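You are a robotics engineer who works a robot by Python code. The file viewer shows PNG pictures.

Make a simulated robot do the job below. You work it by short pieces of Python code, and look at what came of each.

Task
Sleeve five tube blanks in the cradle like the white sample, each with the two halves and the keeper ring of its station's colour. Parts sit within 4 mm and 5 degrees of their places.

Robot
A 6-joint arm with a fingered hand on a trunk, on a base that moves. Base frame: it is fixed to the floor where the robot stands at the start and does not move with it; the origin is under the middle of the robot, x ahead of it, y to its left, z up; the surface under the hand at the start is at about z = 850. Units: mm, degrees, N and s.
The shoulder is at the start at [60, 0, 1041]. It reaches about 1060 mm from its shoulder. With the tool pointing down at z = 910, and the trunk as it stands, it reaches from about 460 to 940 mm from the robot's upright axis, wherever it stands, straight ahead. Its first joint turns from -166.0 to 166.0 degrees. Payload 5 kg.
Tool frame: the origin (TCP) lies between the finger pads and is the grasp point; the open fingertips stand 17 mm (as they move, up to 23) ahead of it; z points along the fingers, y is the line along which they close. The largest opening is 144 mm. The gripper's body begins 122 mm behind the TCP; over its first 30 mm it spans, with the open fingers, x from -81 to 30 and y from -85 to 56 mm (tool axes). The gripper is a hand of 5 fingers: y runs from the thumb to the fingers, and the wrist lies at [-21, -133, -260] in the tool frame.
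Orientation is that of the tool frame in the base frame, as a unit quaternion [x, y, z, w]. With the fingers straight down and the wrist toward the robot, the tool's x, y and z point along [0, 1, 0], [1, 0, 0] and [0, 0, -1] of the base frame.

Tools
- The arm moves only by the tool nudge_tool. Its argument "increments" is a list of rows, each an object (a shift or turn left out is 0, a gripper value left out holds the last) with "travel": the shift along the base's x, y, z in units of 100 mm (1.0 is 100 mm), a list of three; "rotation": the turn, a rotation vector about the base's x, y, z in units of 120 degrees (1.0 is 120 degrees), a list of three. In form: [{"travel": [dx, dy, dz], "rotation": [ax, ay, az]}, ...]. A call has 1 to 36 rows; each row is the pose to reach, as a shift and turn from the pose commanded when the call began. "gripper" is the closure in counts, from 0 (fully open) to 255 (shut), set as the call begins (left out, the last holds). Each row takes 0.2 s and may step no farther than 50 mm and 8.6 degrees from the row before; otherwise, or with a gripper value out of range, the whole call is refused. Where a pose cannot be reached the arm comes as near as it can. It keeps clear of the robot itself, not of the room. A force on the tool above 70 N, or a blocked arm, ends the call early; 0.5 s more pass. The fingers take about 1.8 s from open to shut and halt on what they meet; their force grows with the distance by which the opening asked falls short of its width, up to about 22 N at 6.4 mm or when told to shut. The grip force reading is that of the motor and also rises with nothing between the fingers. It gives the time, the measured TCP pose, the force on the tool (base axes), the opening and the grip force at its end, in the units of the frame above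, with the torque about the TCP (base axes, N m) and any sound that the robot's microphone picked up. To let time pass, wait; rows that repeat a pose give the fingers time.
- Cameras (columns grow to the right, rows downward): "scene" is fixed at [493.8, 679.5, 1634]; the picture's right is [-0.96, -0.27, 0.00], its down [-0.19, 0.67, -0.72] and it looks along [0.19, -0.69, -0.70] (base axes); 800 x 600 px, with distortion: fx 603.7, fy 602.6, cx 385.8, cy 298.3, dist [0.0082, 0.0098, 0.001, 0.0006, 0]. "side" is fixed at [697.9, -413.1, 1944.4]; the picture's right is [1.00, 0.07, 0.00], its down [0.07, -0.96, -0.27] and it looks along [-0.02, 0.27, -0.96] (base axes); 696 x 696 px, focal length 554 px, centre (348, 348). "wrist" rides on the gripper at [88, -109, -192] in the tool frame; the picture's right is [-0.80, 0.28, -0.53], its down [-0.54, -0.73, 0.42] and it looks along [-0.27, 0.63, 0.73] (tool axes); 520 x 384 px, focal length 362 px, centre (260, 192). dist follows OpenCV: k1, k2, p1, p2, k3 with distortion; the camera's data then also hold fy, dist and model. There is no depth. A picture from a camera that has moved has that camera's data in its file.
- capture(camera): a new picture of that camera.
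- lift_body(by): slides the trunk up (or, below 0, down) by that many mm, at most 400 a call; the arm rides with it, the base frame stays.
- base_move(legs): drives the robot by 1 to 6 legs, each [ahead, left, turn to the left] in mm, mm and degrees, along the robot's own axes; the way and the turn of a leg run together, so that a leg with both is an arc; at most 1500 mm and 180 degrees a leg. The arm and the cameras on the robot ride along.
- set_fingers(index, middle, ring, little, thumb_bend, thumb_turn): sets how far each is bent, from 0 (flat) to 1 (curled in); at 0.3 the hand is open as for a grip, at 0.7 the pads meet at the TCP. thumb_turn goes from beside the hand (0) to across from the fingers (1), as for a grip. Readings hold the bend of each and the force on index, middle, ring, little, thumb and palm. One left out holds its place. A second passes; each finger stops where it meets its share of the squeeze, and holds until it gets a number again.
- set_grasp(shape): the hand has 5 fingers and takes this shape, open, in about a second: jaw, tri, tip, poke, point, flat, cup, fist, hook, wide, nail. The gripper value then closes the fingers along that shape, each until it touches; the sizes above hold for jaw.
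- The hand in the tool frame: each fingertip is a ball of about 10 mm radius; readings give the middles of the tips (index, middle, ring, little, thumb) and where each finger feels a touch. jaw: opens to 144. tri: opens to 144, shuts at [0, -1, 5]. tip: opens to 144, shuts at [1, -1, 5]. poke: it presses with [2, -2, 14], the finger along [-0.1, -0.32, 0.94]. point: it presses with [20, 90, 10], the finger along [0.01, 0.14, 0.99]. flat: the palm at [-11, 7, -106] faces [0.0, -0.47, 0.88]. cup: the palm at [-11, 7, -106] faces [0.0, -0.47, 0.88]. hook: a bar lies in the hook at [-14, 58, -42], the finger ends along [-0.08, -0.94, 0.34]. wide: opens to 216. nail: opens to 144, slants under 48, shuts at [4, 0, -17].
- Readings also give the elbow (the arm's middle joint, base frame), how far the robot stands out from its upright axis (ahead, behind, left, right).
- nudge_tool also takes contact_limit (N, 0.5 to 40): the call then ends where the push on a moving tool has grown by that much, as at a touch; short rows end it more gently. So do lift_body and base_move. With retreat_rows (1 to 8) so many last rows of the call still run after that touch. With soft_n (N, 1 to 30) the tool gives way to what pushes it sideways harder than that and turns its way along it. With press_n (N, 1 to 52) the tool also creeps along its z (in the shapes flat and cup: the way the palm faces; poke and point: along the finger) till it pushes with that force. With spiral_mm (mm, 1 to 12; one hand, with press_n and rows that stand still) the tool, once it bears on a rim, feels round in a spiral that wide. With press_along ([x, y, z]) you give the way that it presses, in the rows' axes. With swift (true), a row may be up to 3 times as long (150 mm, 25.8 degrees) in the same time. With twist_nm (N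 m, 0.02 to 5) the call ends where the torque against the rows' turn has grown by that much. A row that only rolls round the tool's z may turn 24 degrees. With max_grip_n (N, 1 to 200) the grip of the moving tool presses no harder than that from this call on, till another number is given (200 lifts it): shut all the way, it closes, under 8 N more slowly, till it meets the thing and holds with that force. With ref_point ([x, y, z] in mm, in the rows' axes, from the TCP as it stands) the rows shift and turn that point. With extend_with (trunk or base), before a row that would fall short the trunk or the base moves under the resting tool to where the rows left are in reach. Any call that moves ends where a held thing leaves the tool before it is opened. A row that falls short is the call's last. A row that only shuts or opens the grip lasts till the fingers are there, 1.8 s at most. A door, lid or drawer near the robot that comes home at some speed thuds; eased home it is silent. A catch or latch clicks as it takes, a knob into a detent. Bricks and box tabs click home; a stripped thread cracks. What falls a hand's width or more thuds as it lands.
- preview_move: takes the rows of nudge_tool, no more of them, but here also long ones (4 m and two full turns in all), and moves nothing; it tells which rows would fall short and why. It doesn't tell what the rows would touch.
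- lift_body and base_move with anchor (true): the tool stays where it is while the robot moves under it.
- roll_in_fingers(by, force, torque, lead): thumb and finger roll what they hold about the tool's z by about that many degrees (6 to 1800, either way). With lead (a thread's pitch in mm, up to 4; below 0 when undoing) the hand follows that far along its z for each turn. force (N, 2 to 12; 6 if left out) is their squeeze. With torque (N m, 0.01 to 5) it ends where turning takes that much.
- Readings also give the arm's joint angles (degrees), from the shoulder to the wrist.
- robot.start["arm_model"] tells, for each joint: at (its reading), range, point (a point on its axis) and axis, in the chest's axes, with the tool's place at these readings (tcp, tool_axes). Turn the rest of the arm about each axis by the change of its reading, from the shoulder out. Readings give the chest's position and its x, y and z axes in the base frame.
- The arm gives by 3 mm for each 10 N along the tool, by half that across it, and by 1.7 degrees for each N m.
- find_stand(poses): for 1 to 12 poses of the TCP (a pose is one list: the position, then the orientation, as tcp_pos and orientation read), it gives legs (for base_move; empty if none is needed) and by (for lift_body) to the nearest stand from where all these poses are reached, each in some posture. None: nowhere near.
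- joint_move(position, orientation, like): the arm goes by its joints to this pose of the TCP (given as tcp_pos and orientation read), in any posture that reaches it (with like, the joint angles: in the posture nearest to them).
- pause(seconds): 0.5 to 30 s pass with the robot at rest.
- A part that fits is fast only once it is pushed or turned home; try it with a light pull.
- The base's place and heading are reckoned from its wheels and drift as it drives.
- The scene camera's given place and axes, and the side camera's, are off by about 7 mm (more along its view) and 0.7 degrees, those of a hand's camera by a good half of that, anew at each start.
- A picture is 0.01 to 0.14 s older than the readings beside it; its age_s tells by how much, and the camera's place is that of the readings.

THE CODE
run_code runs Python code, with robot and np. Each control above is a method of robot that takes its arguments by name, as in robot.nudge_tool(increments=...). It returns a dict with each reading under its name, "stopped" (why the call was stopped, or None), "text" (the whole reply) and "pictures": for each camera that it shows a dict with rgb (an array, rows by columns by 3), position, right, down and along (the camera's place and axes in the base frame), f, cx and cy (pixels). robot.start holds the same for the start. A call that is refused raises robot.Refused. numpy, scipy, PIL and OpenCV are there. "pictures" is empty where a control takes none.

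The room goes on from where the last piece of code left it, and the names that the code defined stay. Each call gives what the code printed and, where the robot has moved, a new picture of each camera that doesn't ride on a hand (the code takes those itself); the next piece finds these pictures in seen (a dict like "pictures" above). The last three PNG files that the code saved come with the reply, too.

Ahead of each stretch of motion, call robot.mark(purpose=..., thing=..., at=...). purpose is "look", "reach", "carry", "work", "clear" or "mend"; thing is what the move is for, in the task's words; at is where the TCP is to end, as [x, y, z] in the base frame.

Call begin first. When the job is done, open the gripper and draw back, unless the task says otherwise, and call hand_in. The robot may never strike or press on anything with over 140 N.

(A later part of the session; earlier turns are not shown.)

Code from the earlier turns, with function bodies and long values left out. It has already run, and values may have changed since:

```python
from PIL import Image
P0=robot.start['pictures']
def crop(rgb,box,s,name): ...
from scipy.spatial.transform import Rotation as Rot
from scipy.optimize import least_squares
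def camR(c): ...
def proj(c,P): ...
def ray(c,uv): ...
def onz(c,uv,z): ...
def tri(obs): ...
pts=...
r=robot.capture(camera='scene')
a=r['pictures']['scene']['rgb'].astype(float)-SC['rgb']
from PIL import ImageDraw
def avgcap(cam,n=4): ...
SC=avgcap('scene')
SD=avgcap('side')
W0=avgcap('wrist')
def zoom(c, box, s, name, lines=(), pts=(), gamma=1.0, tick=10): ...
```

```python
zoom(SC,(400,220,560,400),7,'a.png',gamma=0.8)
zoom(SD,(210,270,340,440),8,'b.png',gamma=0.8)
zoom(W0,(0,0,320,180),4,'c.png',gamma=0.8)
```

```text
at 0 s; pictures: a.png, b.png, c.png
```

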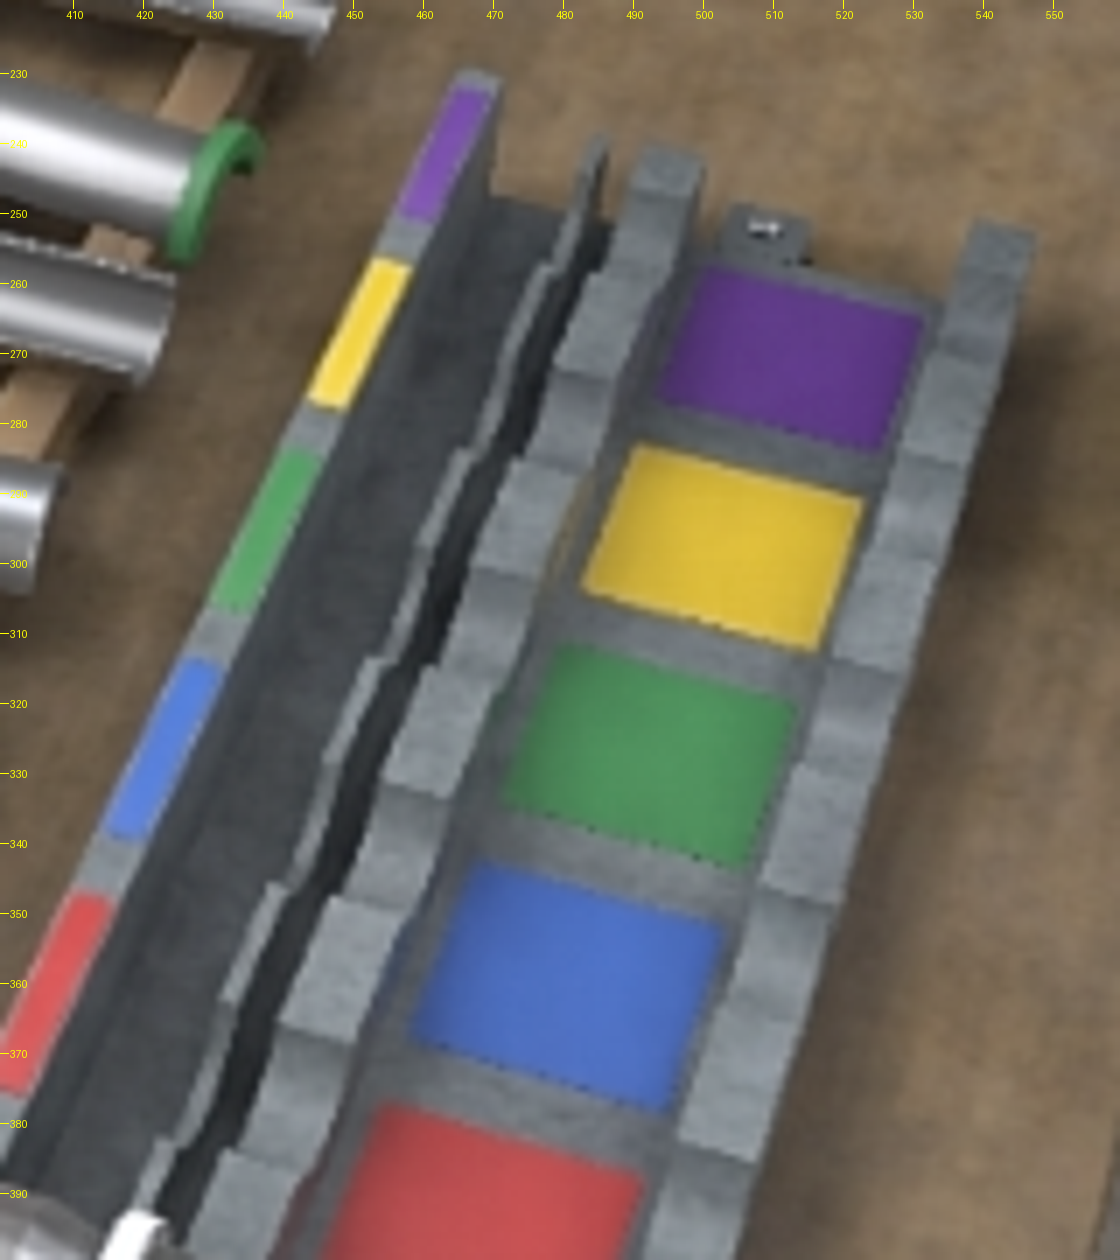

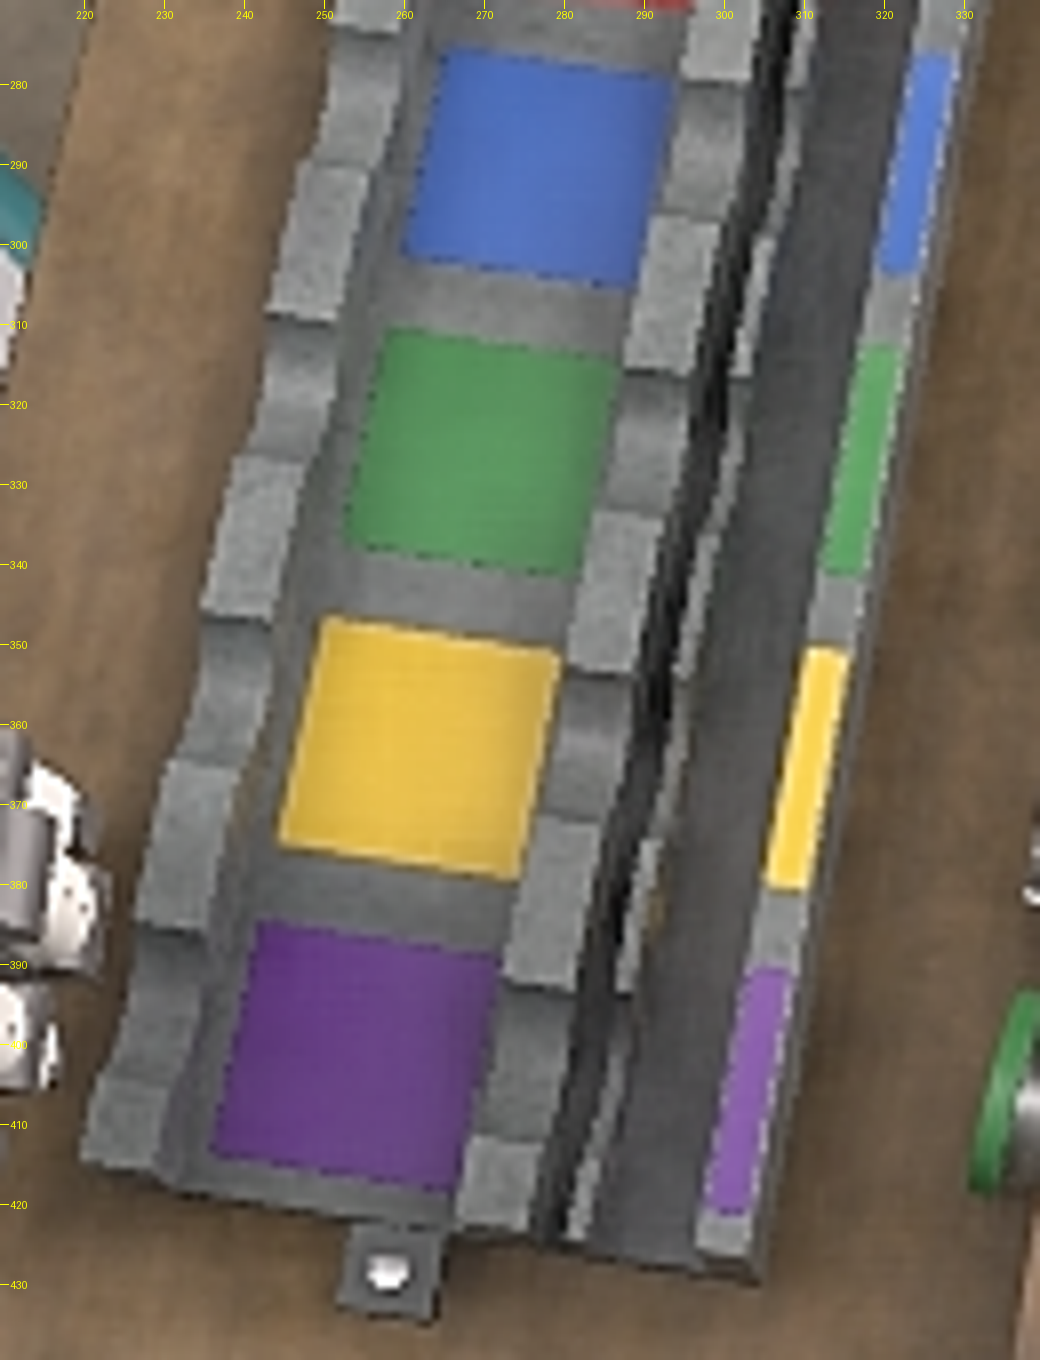

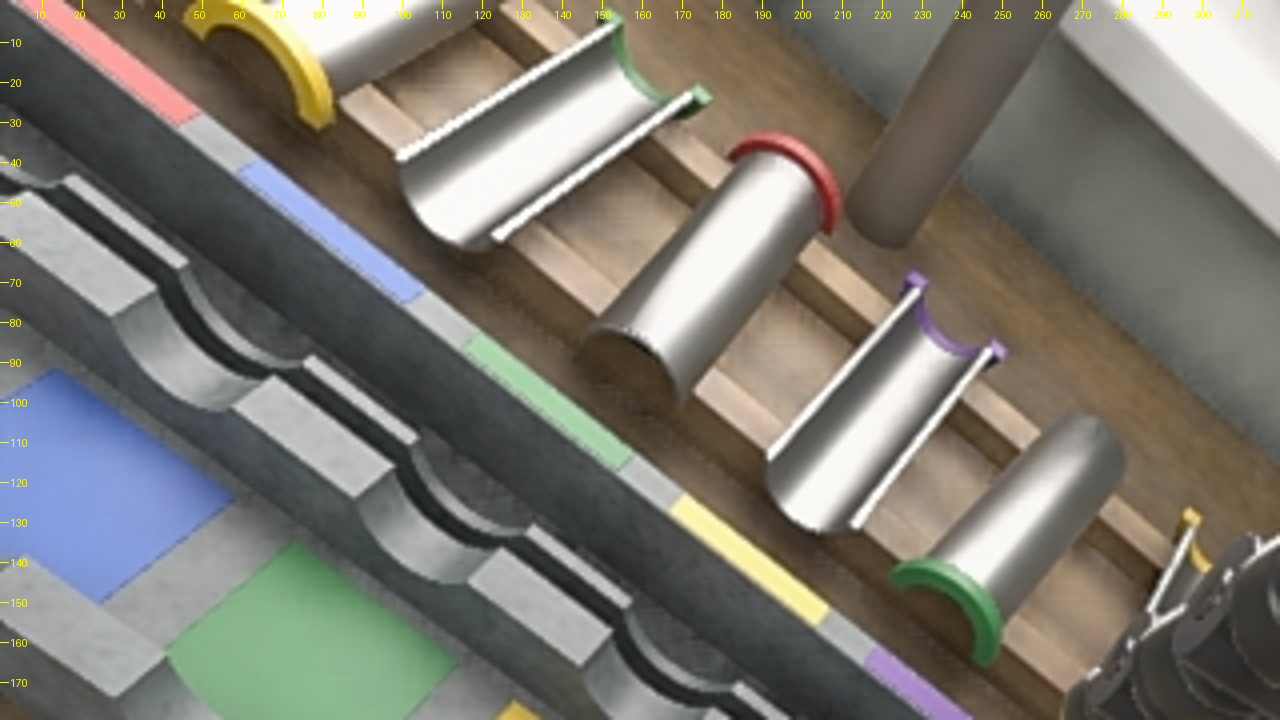

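```python
def Z(o,s): return lambda X,Y:(o[0]+X/s-0.5,o[1]+Y/s-0.5)
sA=Z((400,220),7); sB=Z((370,370),8); dA=Z((210,270),8); dB=Z((240,190),10); wA=Z((0,120),5); wB=Z((0,0),4)
M=dict(ox=509,oy=-70,oz=853,yaw=-5.4,pitch=80,pw=30,pl=31,f0=-55,f1=-37,r0=37,r1=55,g0=65,g1=69,w0=98,w1=109,hs=25,hr=25,hw=45,nw=18,nr=18,wl=31,v0=-198,v1=278)
O=[] # (cam, expr, uv)
def add(cam,e,uv): O.append((cam,e,uv))
def patch(cam,Zf,k,c):
    for (su,sv),p in zip([(1,-1),(-1,-1),(-1,1),(1,1)],c):
        if p: add(cam,f"({su}*pw,{k}*pitch+{sv}*pl,0)",Zf(*p))
def wpatch(cam,Zf,k,c):
    for (su,sv),p in zip([('w1',-1),('w0',-1),('w0',1),('w1',1)],c):
        if p: add(cam,f"({su},{k}*pitch+{sv}*wl,hw)",Zf(*p))
patch('sc',sA,-2,[(703,264),(924,316),(877,453),(659,397)])
patch('sc',sA,-1,[(636,442),(864,499),(814,653),(580,589)])
patch('sc',sA,0,[(560,641),(798,704),(741,871),(499,802)])
patch('sc',sA,1,[(476,859),(725,929),(663,1113),(409,1036)])
patch('sc',sA,2,[(383,1098),(645,1177),None,None])
patch('sc',sB,3,[None,None,(789,728),(457,620)])
wpatch('sc',sA,-1,[(376,256),(412,264),(342,412),(307,403)])
wpatch('sc',sB,3,[(184,111),(233,126),(114,378),(62,362)])
patch('sd',dA,1,[None,(402,258),(443,43),(677,68)])
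patch('sd',dA,0,[(581,578),(343,546),(386,324),(622,356)])
patch('sd',dA,-1,[(519,882),(277,845),(323,614),(562,653)])
patch('sd',dA,-2,[None,(211,1156),(258,918),None])
patch('sd',dB,2,[None,(278,773),(330,517),None])
wpatch('sd',dA,-1,[(806,891),(763,886),(806,645),(850,649)])
wpatch('sd',dB,3,[(974,434),(922,429),(972,174),(1022,179)])
patch('w',wA,0,[(577,229),None,None,(372,76)])
patch('w',wA,-1,[(837,418),None,(507,425),(642,274)])
patch('w',wA,-2,[(1078,596),None,(790,617),(899,464)])
patch('w',wB,1,[(236,497),None,None,(56,368)])
wpatch('w',wB,1,[(424,291),(404,305),(236,172),(257,159)])
wpatch('w',wB,-1,[(831,609),(817,625),(670,511),(686,495)])
# saddle tops in wrist
add('w','(f0,0*pitch+nw,hs)',wA(143,272));add('w','(f1,0*pitch+nw,hs)',wA(208,216))
add('w','(f0,0*pitch-nw,hs)',wA(314,386));add('w','(f1,0*pitch-nw,hs)',wA(372,332))
add('w','(f0,-1*pitch+nw,hs)',wA(484,504));add('w','(f1,-1*pitch+nw,hs)',wA(534,447))
add('w','(f0,-1*pitch-nw,hs)',wA(638,607));add('w','(f1,-1*pitch-nw,hs)',wA(684,551))
add('w','(f0,-2*pitch+nw,hs)',wA(793,716));add('w','(f1,-2*pitch+nw,hs)',wA(834,657))
add('w','(f0,-2*pitch-nw,hs)',wA(935,811));add('w','(f1,-2*pitch-nw,hs)',wA(972,751))
add('w','(f0,v0,hs)',wA(1005,861));add('w','(f1,v0,hs)',wA(1041,800))
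add('w','(r0,0*pitch-nw,hs)',wA(586,126));add('w','(r1,0*pitch-nw,hs)',wA(628,85))
add('w','(r0,-1*pitch+nw,hs)',wA(726,232));add('w','(r1,-1*pitch+nw,hs)',wA(766,187))
add('w','(r0,-1*pitch-nw,hs)',wA(856,326));add('w','(r1,-1*pitch-nw,hs)',wA(892,284))
add('w','(r0,-2*pitch+nw,hs)',wA(988,426));add('w','(r1,-2*pitch+nw,hs)',wA(1020,380))
add('w','(r0,v0,hs)',wA(1170,562));add('w','(r1,v0,hs)',wA(1196,516))
add('w','(g0,0*pitch-nr,hr)',wA(657,65));add('w','(g1,0*pitch-nr,hr)',wA(667,55))
add('w','(g0,-1*pitch+nr,hr)',wA(783,160));add('w','(g1,-1*pitch+nr,hr)',wA(792,150))
add('w','(g0,-1*pitch-nr,hr)',wA(915,262));add('w','(g1,-1*pitch-nr,hr)',wA(924,252))
add('w','(g0,v0,hr)',wA(1208,492));add('w','(g1,v0,hr)',wA(1215,481))
add('w','(w0,v0,hw)',wA(1275,387));add('w','(w1,v0,hw)',wA(1291,359))
add('sc','(f0,v1,hs)',sB(921,733));add('sc','(f1,v1,hs)',sB(821,701))
add('sc','(r0,v1,hs)',sB(417,565));add('sc','(r1,v1,hs)',sB(322,535))
add('sc','(g0,v1,hr)',sB(268,519));add('sc','(g1,v1,hr)',sB(247,512))
add('sc','(w0,v1,hw)',sB(99,421));add('sc','(w1,v1,hw)',sB(41,404))
add('sc','(f0,1*pitch-nw,hs)',sA(837,906));add('sc','(f1,1*pitch-nw,hs)',sA(760,888))
add('sc','(r0,1*pitch-nw,hs)',sA(447,797));add('sc','(r1,1*pitch-nw,hs)',sA(381,782))
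add('sd','(f0,-1*pitch+nw,hs)',dA(200,611));add('sd','(f1,-1*pitch+nw,hs)',dA(270,620))
add('sd','(r0,-1*pitch+nw,hs)',dA(564,667));add('sd','(r1,-1*pitch+nw,hs)',dA(630,675))
add('sd','(f0,v0,hs)',dA(80,1160));add('sd','(w0,v0,hw)',dA(695,1247));add('sd','(w1,v0,hw)',dA(746,1254))
def c2b(m,p):
    a=np.radians(m['yaw']);p=np.atleast_2d(np.array(p,float))
    return np.stack([m['ox']+p[:,0]*np.cos(a)-p[:,1]*np.sin(a),m['oy']+p[:,0]*np.sin(a)+p[:,1]*np.cos(a),m['oz']+p[:,2]],1)
def adj(c,d):
    # d: dpos(3, camera axes), drot(3, deg, camera axes)
    R=camR(c); c2=dict(c); c2['position']=c['position']+R.T@d[:3]
    R2=Rot.from_rotvec(np.radians(d[3:6])).as_matrix()@R
    c2['right'],c2['down'],c2['along']=R2; return c2
keys=list(M)
free=[('tubeA',sB,None)]
def res(x):
    m=dict(zip(keys,x[:len(keys)])); d=x[len(keys):].reshape(3,6)
    C={'sc':adj(SC,d[0]),'sd':adj(SD,d[1]),'w':adj(W0,d[2])}
    r=[]
    for cam,e,uv in O: r+=list((proj(C[cam],c2b(m,eval(e,{},m)))[0]-uv)/0.4)
    r+=list(d[0]/[4,4,7,.4,.4,.4])+list(d[1]/[4,4,7,.4,.4,.4])+list(d[2]/[2.4,2.4,4,.25,.25,.25])
    return np.array(r)
s=least_squares(res,np.r_[[M[k] for k in keys],np.zeros(18)],loss='soft_l1')
M=dict(zip(keys,s.x[:len(keys)]));D=s.x[len(keys):].reshape(3,6)
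print({k:round(v,2) for k,v in M.items()});print(np.round(D,2).tolist()); r=res(s.x);print(np.std(r[:-18])*0.4)
cov=np.linalg.inv(s.jac.T@s.jac);print(dict(zip(keys,np.sqrt(np.diag(cov)).round(2))))
for i,o in enumerate(O):
    if np.hypot(*r[2*i:2*i+2])*0.4>0.8: print(o,r[2*i:2*i+2]*0.4)
```

```text
{'ox': np.float64(512.52), 'oy': np.float64(-69.02), 'oz': np.float64(863.86), 'yaw': np.float64(-5.22), 'pitch': np.float64(79.85), 'pw': np.float64(30.58), 'pl': np.float64(30.05), 'f0': np.float64(-55.04), 'f1': np.float64(-37.8), 'r0': np.float64(37.04), 'r1': np.float64(54.19), 'g0': np.float64(64.35), 'g1': np.float64(68.6), 'w0': np.float64(97.06), 'w1': np.float64(107.38), 'hs': np.float64(29.07), 'hr': np.float64(28.9), 'hw': np.float64(41.31), 'nw': np.float64(19.46), 'nr': np.float64(20.91), 'wl': np.float64(30.23), 'v0': np.float64(-199.21), 'v1': np.float64(279.62)}
[[0.44, -0.68, 4.26, -0.19, 0.23, 0.41], [0.2, 1.01, -6.11, -0.1, -0.02, -0.34], [-1.05, -0.35, -0.26, 0.05, -0.02, 0.07]]
0.6156623454744525
{'ox': np.float64(3.0), 'oy': np.float64(2.48), 'oz': np.float64(4.21), 'yaw': np.float64(0.19), 'pitch': np.float64(0.52), 'pw': np.float64(0.25), 'pl': np.float64(0.24), 'f0': np.float64(0.49), 'f1': np.float64(0.42), 'r0': np.float64(0.41), 'r1': np.float64(0.47), 'g0': np.float64(0.66), 'g1': np.float64(0.69), 'w0': np.float64(0.69), 'w1': np.float64(0.75), 'hs': np.float64(0.53), 'hr': np.float64(0.77), 'hw': np.float64(0.59), 'nw': np.float64(0.17), 'nr': np.float64(0.27), 'wl': np.float64(0.26), 'v0': np.float64(1.35), 'v1': np.float64(1.87)}
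('sd', '(1*pw,1*pitch+1*pl,0)', (294.125, 278.0)) [-0.3  1.1]
('w', '(1*pw,0*pitch+1*pl,0)', (73.9, 134.7)) [-0.8 -0.3]
('w', '(-1*pw,-1*pitch+1*pl,0)', (100.9, 204.5)) [-4.   4.1]
('w', '(-1*pw,-2*pitch+1*pl,0)', (157.5, 242.9)) [-3.5  5.2]
('w', '(w1,1*pitch+-1*wl,hw)', (105.5, 72.25)) [ 1. -0.]
('w', '(w0,1*pitch+-1*wl,hw)', (100.5, 75.75)) [0.8 0.3]
('w', '(g0,v0,hr)', (241.1, 217.9)) [ 0.3 -1.1]
('w', '(g1,v0,hr)', (242.5, 215.7)) [ 0.1 -1.1]
at 0 s; pictures: none, as the robot has not moved
```

```python
O=[o for o in O if not(o[0]=='w' and o[1] in('(-1*pw,-1*pitch+1*pl,0)','(-1*pw,-2*pitch+1*pl,0)'))]
s=least_squares(res,s.x,loss='soft_l1')
M=dict(zip(keys,s.x[:len(keys)]));D=s.x[len(keys):].reshape(3,6)
S0=robot.start
print(repr(S0['tcp_pos']),[float(a) for a in S0['orientation']],S0['fingertips'])
def toolR(q): return Rot.from_quat(q).as_matrix()
def tips(r): return np.array(r['tcp_pos'])+np.array(r['fingertips'])@toolR(r['orientation']).T
sc,sd,w0=adj(SC,D[0]),adj(SD,D[1]),adj(W0,D[2])
def sph(c,P,rad,n=24):
    v=P-c['position'];v/=np.linalg.norm(v);a=np.cross(v,[0.1,0.2,1]);a/=np.linalg.norm(a);b=np.cross(v,a)
    t=np.linspace(0,2*np.pi,n+1);return proj(c,P+rad*(np.outer(np.cos(t),a)+np.outer(np.sin(t),b)))
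T=tips(S0)
zoom(sc,(530,60,690,210),7,'a.png',lines=[sph(sc,p,10) for p in T],gamma=0.7)
zoom(sd,(100,320,240,430),8,'b.png',lines=[sph(sd,p,10) for p in T],gamma=0.7)
zoom(w0,(190,80,420,384),4,'c.png',lines=[sph(w0,p,10) for p in T],gamma=0.6)
```

```text
[390.3, -232.0, 1089.1] [0.707, 0.707, 0.0, -0.001] [[9.3, 81.1, 5.7], [-15.7, 81.8, 5.5], [-39.1, 82.9, 0.1], [-60.2, 80.2, -26.1], [0.4, -83.2, 2.4]]
at 0 s; pictures: a.png, b.png, c.png
```

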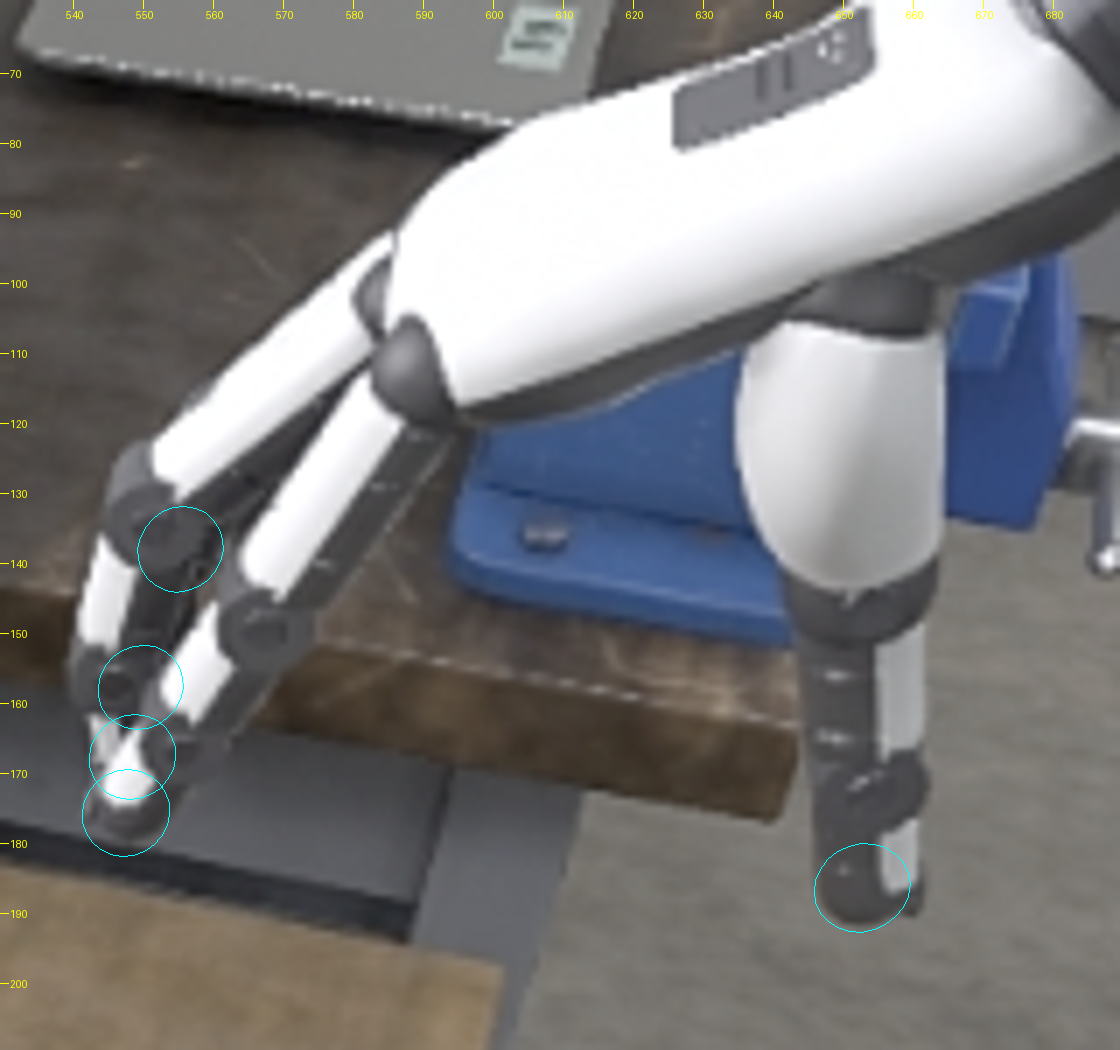

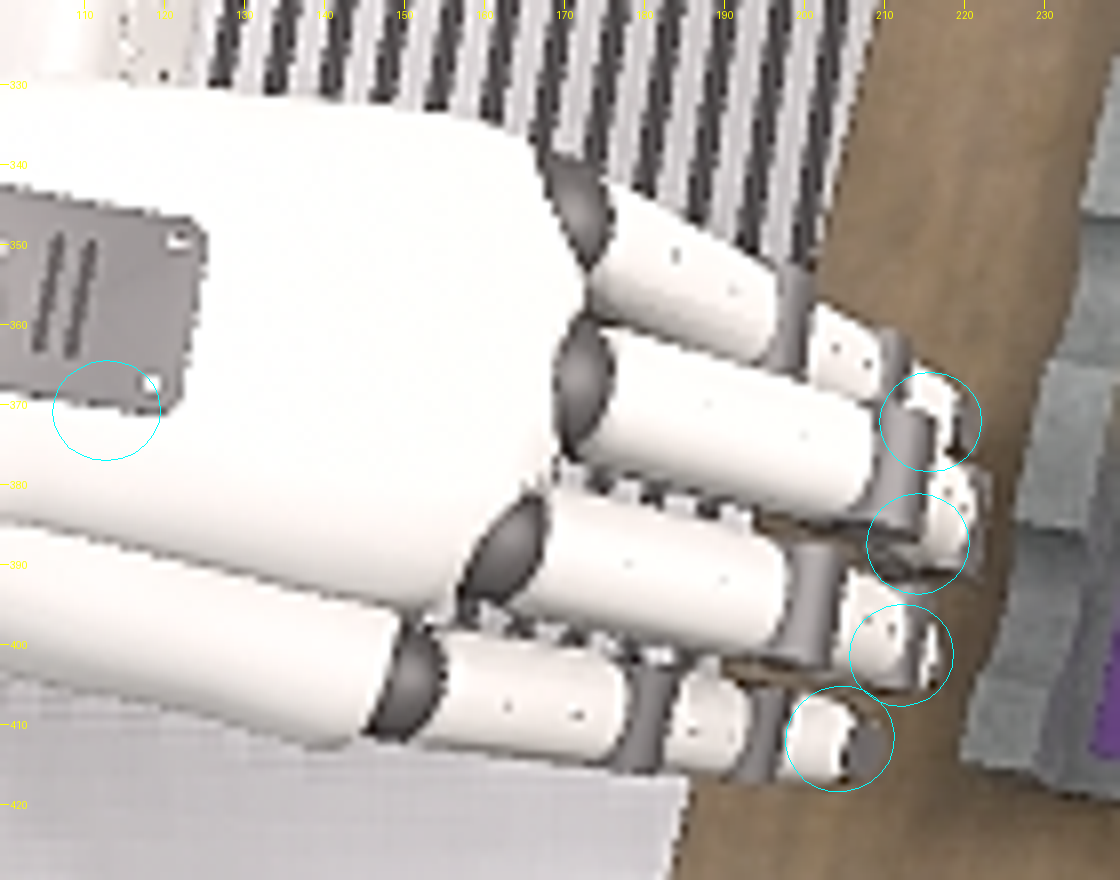

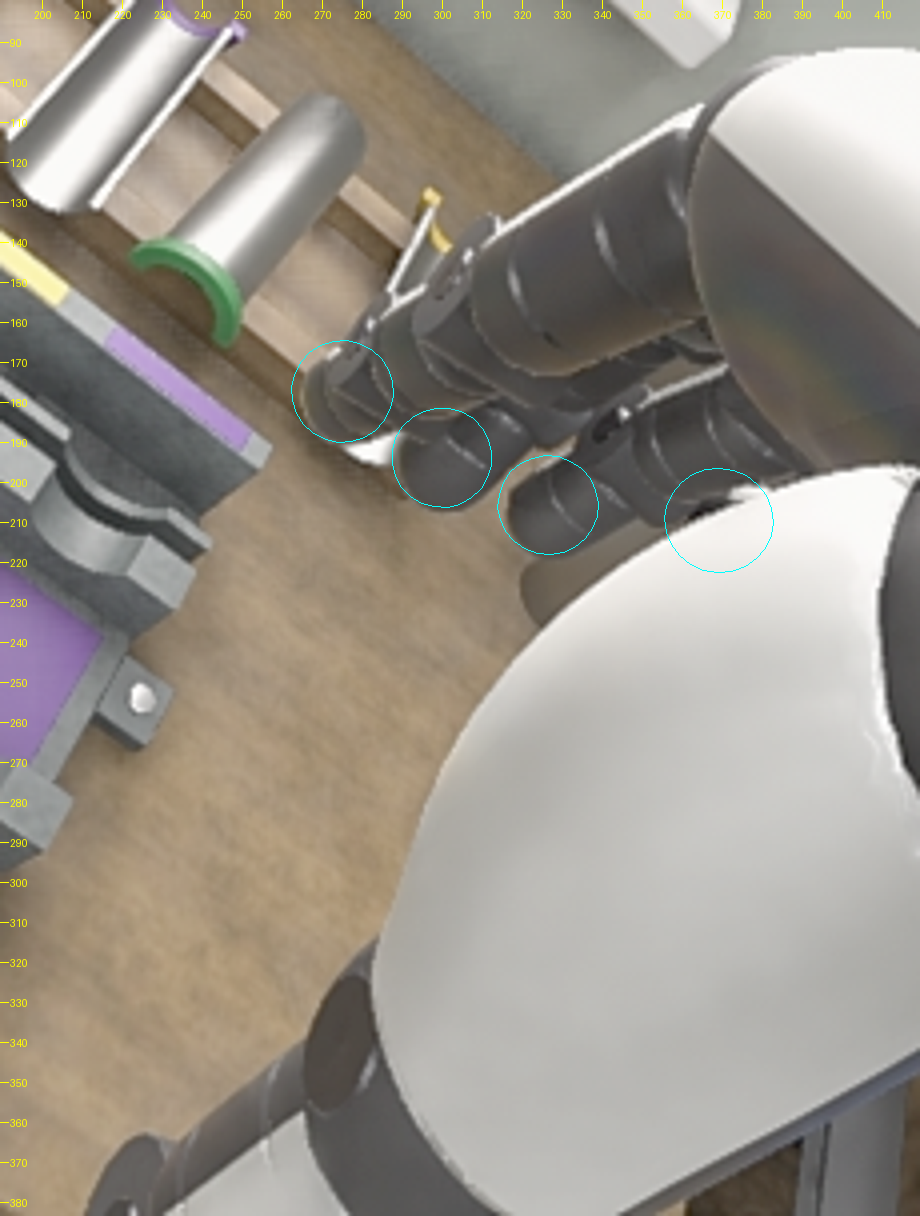

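```python
from scipy.ndimage import map_coordinates, gaussian_filter
def prep(c):
    if 'g' not in c: c['g']=np.stack([gaussian_filter(c['rgb'][...,i].astype(float),0.5) for i in range(3)],-1)
    return c['g']
def samp(g,p): return np.stack([map_coordinates(g[...,i],[p[...,1],p[...,0]],order=1,mode='nearest') for i in range(3)],-1)
def findedge(g,p,n,R=2.0,thr=8,mode='any'):
    ts=np.arange(-R-1,R+1.01,0.25)
    t=np.stack([-n[:,1],n[:,0]],1)
    v=np.mean([samp(g,p[:,None,:]+ts[None,:,None]*n[:,None,:]+k*t[:,None,:]) for k in(-0.7,0,0.7)],0)
    dv=v[:,4:]-v[:,:-4]; tt=ts[2:-2]
    if mode=='any': gr=np.linalg.norm(dv,axis=-1)
    elif mode=='ridge':
        l=v.mean(-1); gr=np.clip(l[:,4:-4]-0.5*(l[:,8:]+l[:,:-8]),0,None)*2; tt=ts[4:-4]
    elif mode=='sat':
        s_=v.max(-1)-v.min(-1); gr=np.abs(s_[:,4:]-s_[:,:-4])*1.5
    w=gr*np.exp(-0.5*(tt/(1.5*R))**2)
    i=w.argmax(1); ok=(i>0)&(i<len(tt)-1); i=np.clip(i,1,len(tt)-2); ar=np.arange(len(i))
    ok&=gr[ar,i]>thr
    # centroid round the peak
    off=[]
    for a in ar:
        lo,hi=max(0,i[a]-3),min(len(tt),i[a]+4); ww=np.clip(gr[a,lo:hi]-0.6*gr[a,i[a]],0,None)+1e-9
        off.append((ww*tt[lo:hi]).sum()/ww.sum())
    H,W=g.shape[:2]; ok&=(p[:,0]>2)&(p[:,0]<W-3)&(p[:,1]>2)&(p[:,1]<H-3)
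    return p+np.array(off)[:,None]*n,ok
def efit(fn,x0,prior=None,Rs=(2.5,1.5,1.2),sig=0.35,verbose=True):
    # fn(x) -> list of (cam, Nx3 polyline, mode)
    x=np.array(x0,float)
    for R in Rs:
        T=[]
        for c,P,mode in fn(x):
            p=proj(c,P); t=np.gradient(p,axis=0); t/=np.linalg.norm(t,axis=1)[:,None]+1e-9; n=np.stack([t[:,1],-t[:,0]],1)
            q,ok=findedge(prep(c),p,n,R,mode=mode); T.append((q,n,ok))
        def rs(x):
            r=[(((proj(c,P)-q)*n).sum(1)/sig)[ok] for (c,P,_),(q,n,ok) in zip(fn(x),T)]
            if prior: r.append(prior(x))
            return np.concatenate(r)
        s=least_squares(rs,x,loss='cauchy',f_scale=1.5,max_nfev=15); x=s.x
    r=rs(x)
    if verbose: print('n',len(r),'med px',round(np.median(np.abs(r))*sig,2))
    return x,s
def seg(a,b,n=8,m=0.12):
    t=np.linspace(m,1-m,n)[:,None]; return np.array(a,float)*(1-t)+np.array(b,float)*t
def cradle_edges(m,kind):
    E=[];p=m['pitch']
    for k in range(-2,3):
        v=k*p;a,b=m['pw'],m['pl']
        if kind=='sc': E+=[seg((a,v-b,0),(-a,v-b,0)),seg((a,v+b,0),(-a,v+b,0)),seg((a,v-b,0),(a,v+b,0)),seg((-a,v-b,0),(-a,v+b,0))]
        if kind=='sd': E+=[seg((a,v-b,0),(-a,v-b,0)),seg((a,v+b,0),(-a,v+b,0)),seg((-a,v-b,0),(-a,v+b,0))]
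        if kind=='w': E+=[seg((a,v-b,0),(-5,v-b,0)),seg((a,v+b,0),(-5,v+b,0)),seg((a,v-b,0),(a,v+b,0))]
        w0_,w1_,h,l=m['w0'],m['w1'],m['hw'],m['wl']
        E+=[seg((w0_,v-l,h),(w1_,v-l,h),3,.3),seg((w0_,v+l,h),(w1_,v+l,h),3,.3),seg((w0_,v-l,h),(w0_,v+l,h)),seg((w1_,v-l,h),(w1_,v+l,h))]
        if k<2:
            for u0,u1,h,nw in((m['f0'],m['f1'],m['hs'],m['nw']),(m['r0'],m['r1'],m['hs'],m['nw']),(m['g0'],m['g1'],m['hr'],m['nr'])):
                a,b=v+nw,v+p-nw
                if u1-u0>8: E+=[seg((u0,a,h),(u1,a,h),4,.25),seg((u0,b,h),(u1,b,h),4,.25)]
                if u1-u0>8 or kind=='w': E+=[seg((u0,a,h),(u0,b,h),6),seg((u1,a,h),(u1,b,h),6)]
    return [c2b(m,e) for e in E]
def circ(C,r,a,b,t0=0,t1=360,n=24):
    t=np.radians(np.linspace(t0,t1,n));return np.array(C)+r*(np.outer(np.cos(t),a)+np.outer(np.sin(t),b))
ex,ey,ez=np.eye(3)
TB={}
for k in 'ABCDE':
    a,b=pts['tube'+k]; P,e=tri([(sc,np.array(a)-0.5),(sd,np.array(b)-0.5)]); TB[k]=P; print(k,P,e)
for c in (SC,SD,W0): prep(c)
sc,sd,w0=adj(SC,D[0]),adj(SD,D[1]),adj(W0,D[2])
def tubelines(c,P,zb=850,rb=17.5,rf=22):
    return [proj(c,circ(P,rf,ex,ey)),proj(c,circ([P[0],P[1],zb],rb,ex,ey))]
zoom(sc,(260,480,420,600),7,'a.png',lines=sum([tubelines(sc,P) for P in TB.values()],[]),gamma=0.7)
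zoom(sd,(290,60,390,160),10,'b.png',lines=sum([tubelines(sd,P) for P in TB.values()],[]),gamma=0.7)
zoom(sc,(280,90,480,290),6,'c.png',lines=sum([tubelines(sc,P) for P in TB.values()],[]),gamma=0.7)
```

```text
A [ 663.2  414.8 1024.3] [array([0.7, 0.1]), array([ 0.3, -0.1])]
B [ 575.4  404.  1026. ] [array([0.1, 0. ]), array([ 0., -0.])]
C [ 867.4 -124.3 1026.3] [array([0.2, 0. ]), array([ 0.2, -0. ])]
D [ 662.5 -439.9 1026.1] [array([0.2, 0. ]), array([ 0.2, -0. ])]
E [ 823.7 -483.6 1024.6] [array([0.2, 0. ]), array([ 0.2, -0. ])]
at 0 s; pictures: a.png, b.png, c.png
```

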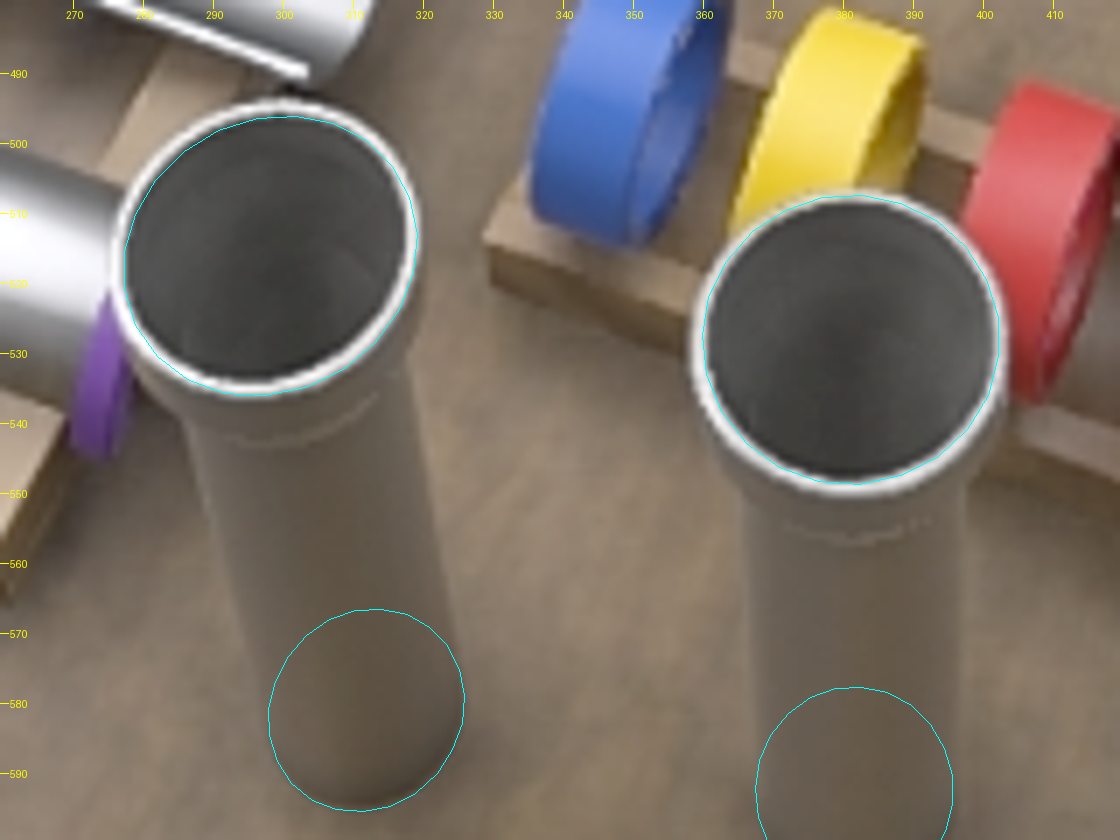

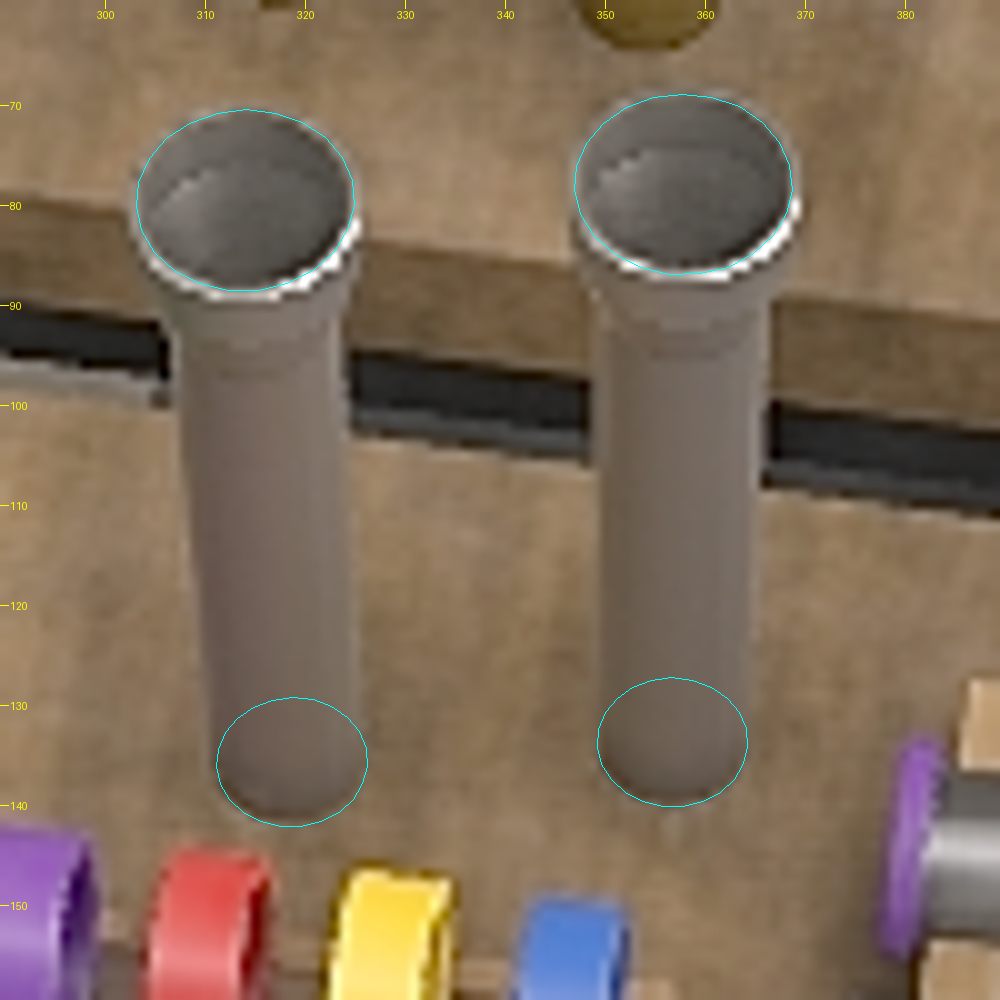

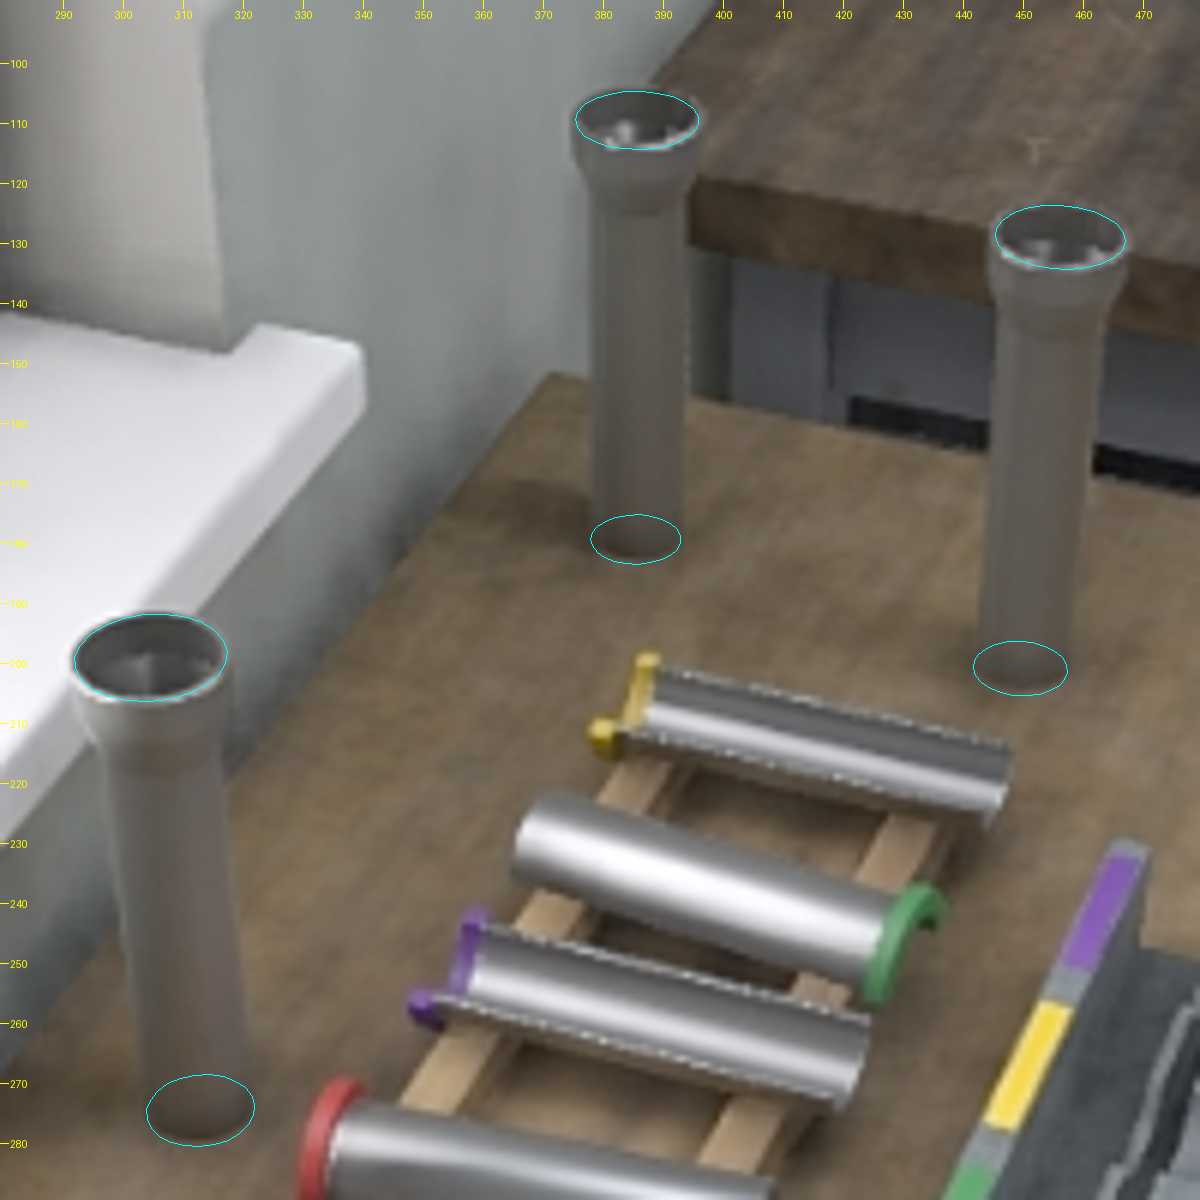

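```python
def sil(c,A,B,r,n=8,sides=(1,-1)):
    A=np.array(A,float);B=np.array(B,float);ax=(B-A)/np.linalg.norm(B-A)
    v=c['position']-A; v-=ax*(v@ax); d=np.linalg.norm(v); v/=d; w=np.cross(ax,v)
    cs=r/d; sn=np.sqrt(1-cs*cs)
    return [seg(A+r*(cs*v+s_*sn*w),B+r*(cs*v+s_*sn*w),n,0.02) for s_ in sides]
def nearang(c,P): 
    v=c['position']-P; return np.degrees(np.arctan2(v[1],v[0]))
nk=len(keys)
def unpack(x):
    m=dict(zip(keys,x[:nk])); d=x[nk:nk+18].reshape(3,6); t=x[nk+18:nk+28].reshape(5,2); return m,d,t,x[nk+28:]
def fn(x):
    m,d,t,(zt,L,rb,rf)=unpack(x)
    C={'sc':adj(SC,d[0]),'sd':adj(SD,d[1]),'w':adj(W0,d[2])}
    out=[]
    for k,c in C.items(): out+=[(c,e,'any') for e in cradle_edges(m,k)]
    for i,nm in enumerate('ABCDE'):
        P=np.r_[t[i],zt]
        for k in('sc','sd'):
            c=C[k]; a=nearang(c,P)
            full=(k=='sc' and nm in'AB') or (k=='sd' and nm in 'CDE')
            out.append((c,circ(P+[0,0,L],rf,ex,ey,*((0,345) if full else (a-70,a+70)),n=24 if full else 10),'ridge'))
            if k=='sc' or nm in'AB':
                out+=[(c,e,'any') for e in sil(c,P+[0,0,5],P+[0,0,130],rb)]
                out.append((c,circ(P,rb,ex,ey,a-70,a+70,8),'any'))
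    return out
def prior(x):
    m,d,t,(zt,L,rb,rf)=unpack(x)
    return np.r_[d[0]/[4,4,7,.4,.4,.4],d[1]/[4,4,7,.4,.4,.4],d[2]/[2.4,2.4,4,.25,.25,.25],(m['pitch']-80)/0.15,(zt-850)/2]
x0=np.r_[[M[k] for k in keys],D.ravel(),np.array([TB[k][:2] for k in 'ABCDE']).ravel(),850,175,18,23]
import time;t0=time.time()
X,s1=efit(fn,x0,prior,Rs=(1.5,1.2));print(time.time()-t0)
M,D,TT,(ZT,TL,TRB,TRF)=unpack(X)
print({k:float(round(v,2)) for k,v in M.items()});print(np.round(D,2).tolist());print(TT,ZT,TL,TRB,TRF)
sc,sd,w0=adj(SC,D[0]),adj(SD,D[1]),adj(W0,D[2])
zoom(w0,(0,0,270,310),4,'c.png',lines=[proj(w0,e) for e in cradle_edges(M,'w')],gamma=0.7)
```

```text
Traceback (most recent call last):
  File "code9", line 32, in <module>
    X,s1=efit(fn,x0,prior,Rs=(1.5,1.2));print(time.time()-t0)
         ~~~~^^^^^^^^^^^^^^^^^^^^^^^^^^
  File "code8", line 39, in efit
    s=least_squares(rs,x,loss='cauchy',f_scale=1.5,max_nfev=15); x=s.x
  File "code8", line 36, in rs
    r=[(((proj(c,P)-q)*n).sum(1)/sig)[ok] for (c,P,_),(q,n,ok) in zip(fn(x),T)]
          ~~~~~~~~~^~
ValueError: operands could not be broadcast together with shapes (4,2) (8,2)
at 0 s; pictures: none, as the robot has not moved
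```

```python
def cradle_edges(m,kind):
    E=[];p=m['pitch']
    for k in range(-2,3):
        v=k*p;a,b=m['pw'],m['pl']
        if kind=='sc': E+=[seg((a,v-b,0),(-a,v-b,0)),seg((a,v+b,0),(-a,v+b,0)),seg((a,v-b,0),(a,v+b,0)),seg((-a,v-b,0),(-a,v+b,0))]
        if kind=='sd': E+=[seg((a,v-b,0),(-a,v-b,0)),seg((a,v+b,0),(-a,v+b,0)),seg((-a,v-b,0),(-a,v+b,0))]
        if kind=='w': E+=[seg((a,v-b,0),(-5,v-b,0)),seg((a,v+b,0),(-5,v+b,0)),seg((a,v-b,0),(a,v+b,0))]
        w0_,w1_,h,l=m['w0'],m['w1'],m['hw'],m['wl']
        E+=[seg((w0_,v-l,h),(w1_,v-l,h),3,.3),seg((w0_,v+l,h),(w1_,v+l,h),3,.3),seg((w0_,v-l,h),(w0_,v+l,h)),seg((w1_,v-l,h),(w1_,v+l,h))]
        if k<2:
            for j,(u0,u1,h,nw) in enumerate(((m['f0'],m['f1'],m['hs'],m['nw']),(m['r0'],m['r1'],m['hs'],m['nw']),(m['g0'],m['g1'],m['hr'],m['nr']))):
                a,b=v+nw,v+p-nw
                if j<2: E+=[seg((u0,a,h),(u1,a,h),4,.25),seg((u0,b,h),(u1,b,h),4,.25)]
                if j<2 or kind=='w': E+=[seg((u0,a,h),(u0,b,h),6),seg((u1,a,h),(u1,b,h),6)]
    return [c2b(m,e) for e in E]
M0=dict(M)
def prior(x):
    m,d,t,(zt,L,rb,rf)=unpack(x)
    return np.r_[d[0]/[4,4,7,.4,.4,.4],d[1]/[4,4,7,.4,.4,.4],d[2]/[2.4,2.4,4,.25,.25,.25],(m['pitch']-80)/0.15,(zt-850)/2,[(m[k]-M0[k])/0.7 for k in('g0','g1','hr','nr','v0','v1')]]
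t0=time.time()
X,s1=efit(fn,x0,prior,Rs=(1.5,1.2));print(time.time()-t0)
M,D,TT,(ZT,TL,TRB,TRF)=unpack(X)
print({k:float(round(v,2)) for k,v in M.items()});print(np.round(D,2).tolist());print(TT,ZT,TL,TRB,TRF)
sc,sd,w0=adj(SC,D[0]),adj(SD,D[1]),adj(W0,D[2])
zoom(w0,(0,0,270,310),4,'c.png',lines=[proj(w0,e) for e in cradle_edges(M,'w')],gamma=0.7)
```

```text
n 1520 med px 0.11
21.213074922561646
{'ox': 513.17, 'oy': -69.01, 'oz': 860.88, 'yaw': -5.22, 'pitch': 80.0, 'pw': 30.87, 'pl': 30.19, 'f0': -55.33, 'f1': -36.95, 'r0': 36.85, 'r1': 54.87, 'g0': 64.36, 'g1': 69.66, 'w0': 96.36, 'w1': 108.86, 'hs': 29.66, 'hr': 29.47, 'hw': 41.69, 'nw': 19.46, 'nr': 20.91, 'wl': 30.31, 'v0': -199.16, 'v1': 279.78}
[[1.49, 1.15, 4.02, -0.22, 0.35, 0.28], [-0.29, 2.93, -7.58, -0.17, -0.11, -0.29], [-1.21, -0.76, 1.42, 0.15, 0.03, 0.06]]
[[ 664.8  415.5]
 [ 576.3  405.2]
 [ 869.9 -124.5]
 [ 664.2 -441.1]
 [ 825.5 -484.9]] 850.6315359062108 174.24871030271945 17.57804826572027 22.2037580180443
at 0 s; pictures: c.png
```

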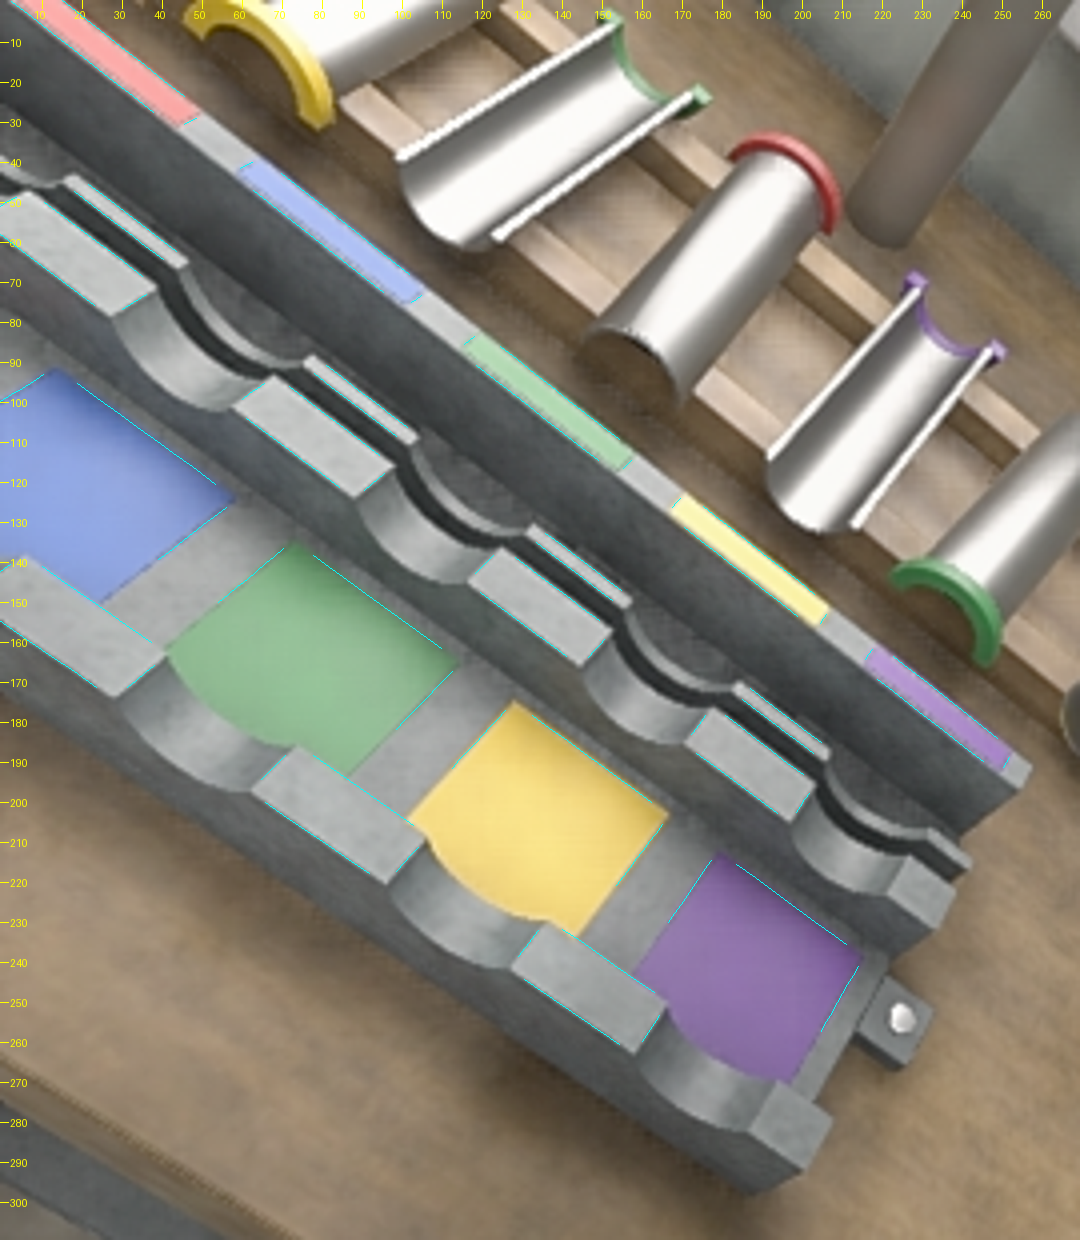

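```python
a_=np.radians(M['yaw']);U=np.array([np.cos(a_),np.sin(a_),0]);V=np.array([-np.sin(a_),np.cos(a_),0])
def CB(u,v,w): return c2b(M,(u,v,w))[0]
def cyl_lines(c,A,B,r,t0=0,t1=360,b1=None,b2=ez):
    ax=(B-A)/np.linalg.norm(B-A)
    if b1 is None: b1=np.cross(b2,ax); b1/=np.linalg.norm(b1); b2=np.cross(ax,b1)
    return [proj(c,circ(A,r,b1,b2,t0,t1,40)),proj(c,circ(B,r,b1,b2,t0,t1,40))]+[proj(c,e) for e in sil(c,A,B,r)]
def sample_lines(c,ha=39,Ro=21,Rc=27,c0=56.5,c1=63,q0=-77,q1=-58,Rr=28,e0=-80,fl=95):
    L=[]
    for (u0,u1,r,col) in[(e0,c0,Ro,(0,255,255)),(c0,c1,Rc,(255,0,0)),(q0,q1,Rr,(255,0,0)),(fl-14,fl,23.5,(0,255,0))]:
        L+=[(l,col) for l in cyl_lines(c,CB(u0,240,ha),CB(u1,240,ha),r)]
    return L
zoom(sc,(380,380,520,470),9,'a.png',lines=sample_lines(sc),gamma=1)
zoom(sd,(244,190,344,240),12,'b.png',lines=sample_lines(sd),gamma=1)
```

```text
at 0 s; pictures: a.png, b.png
```

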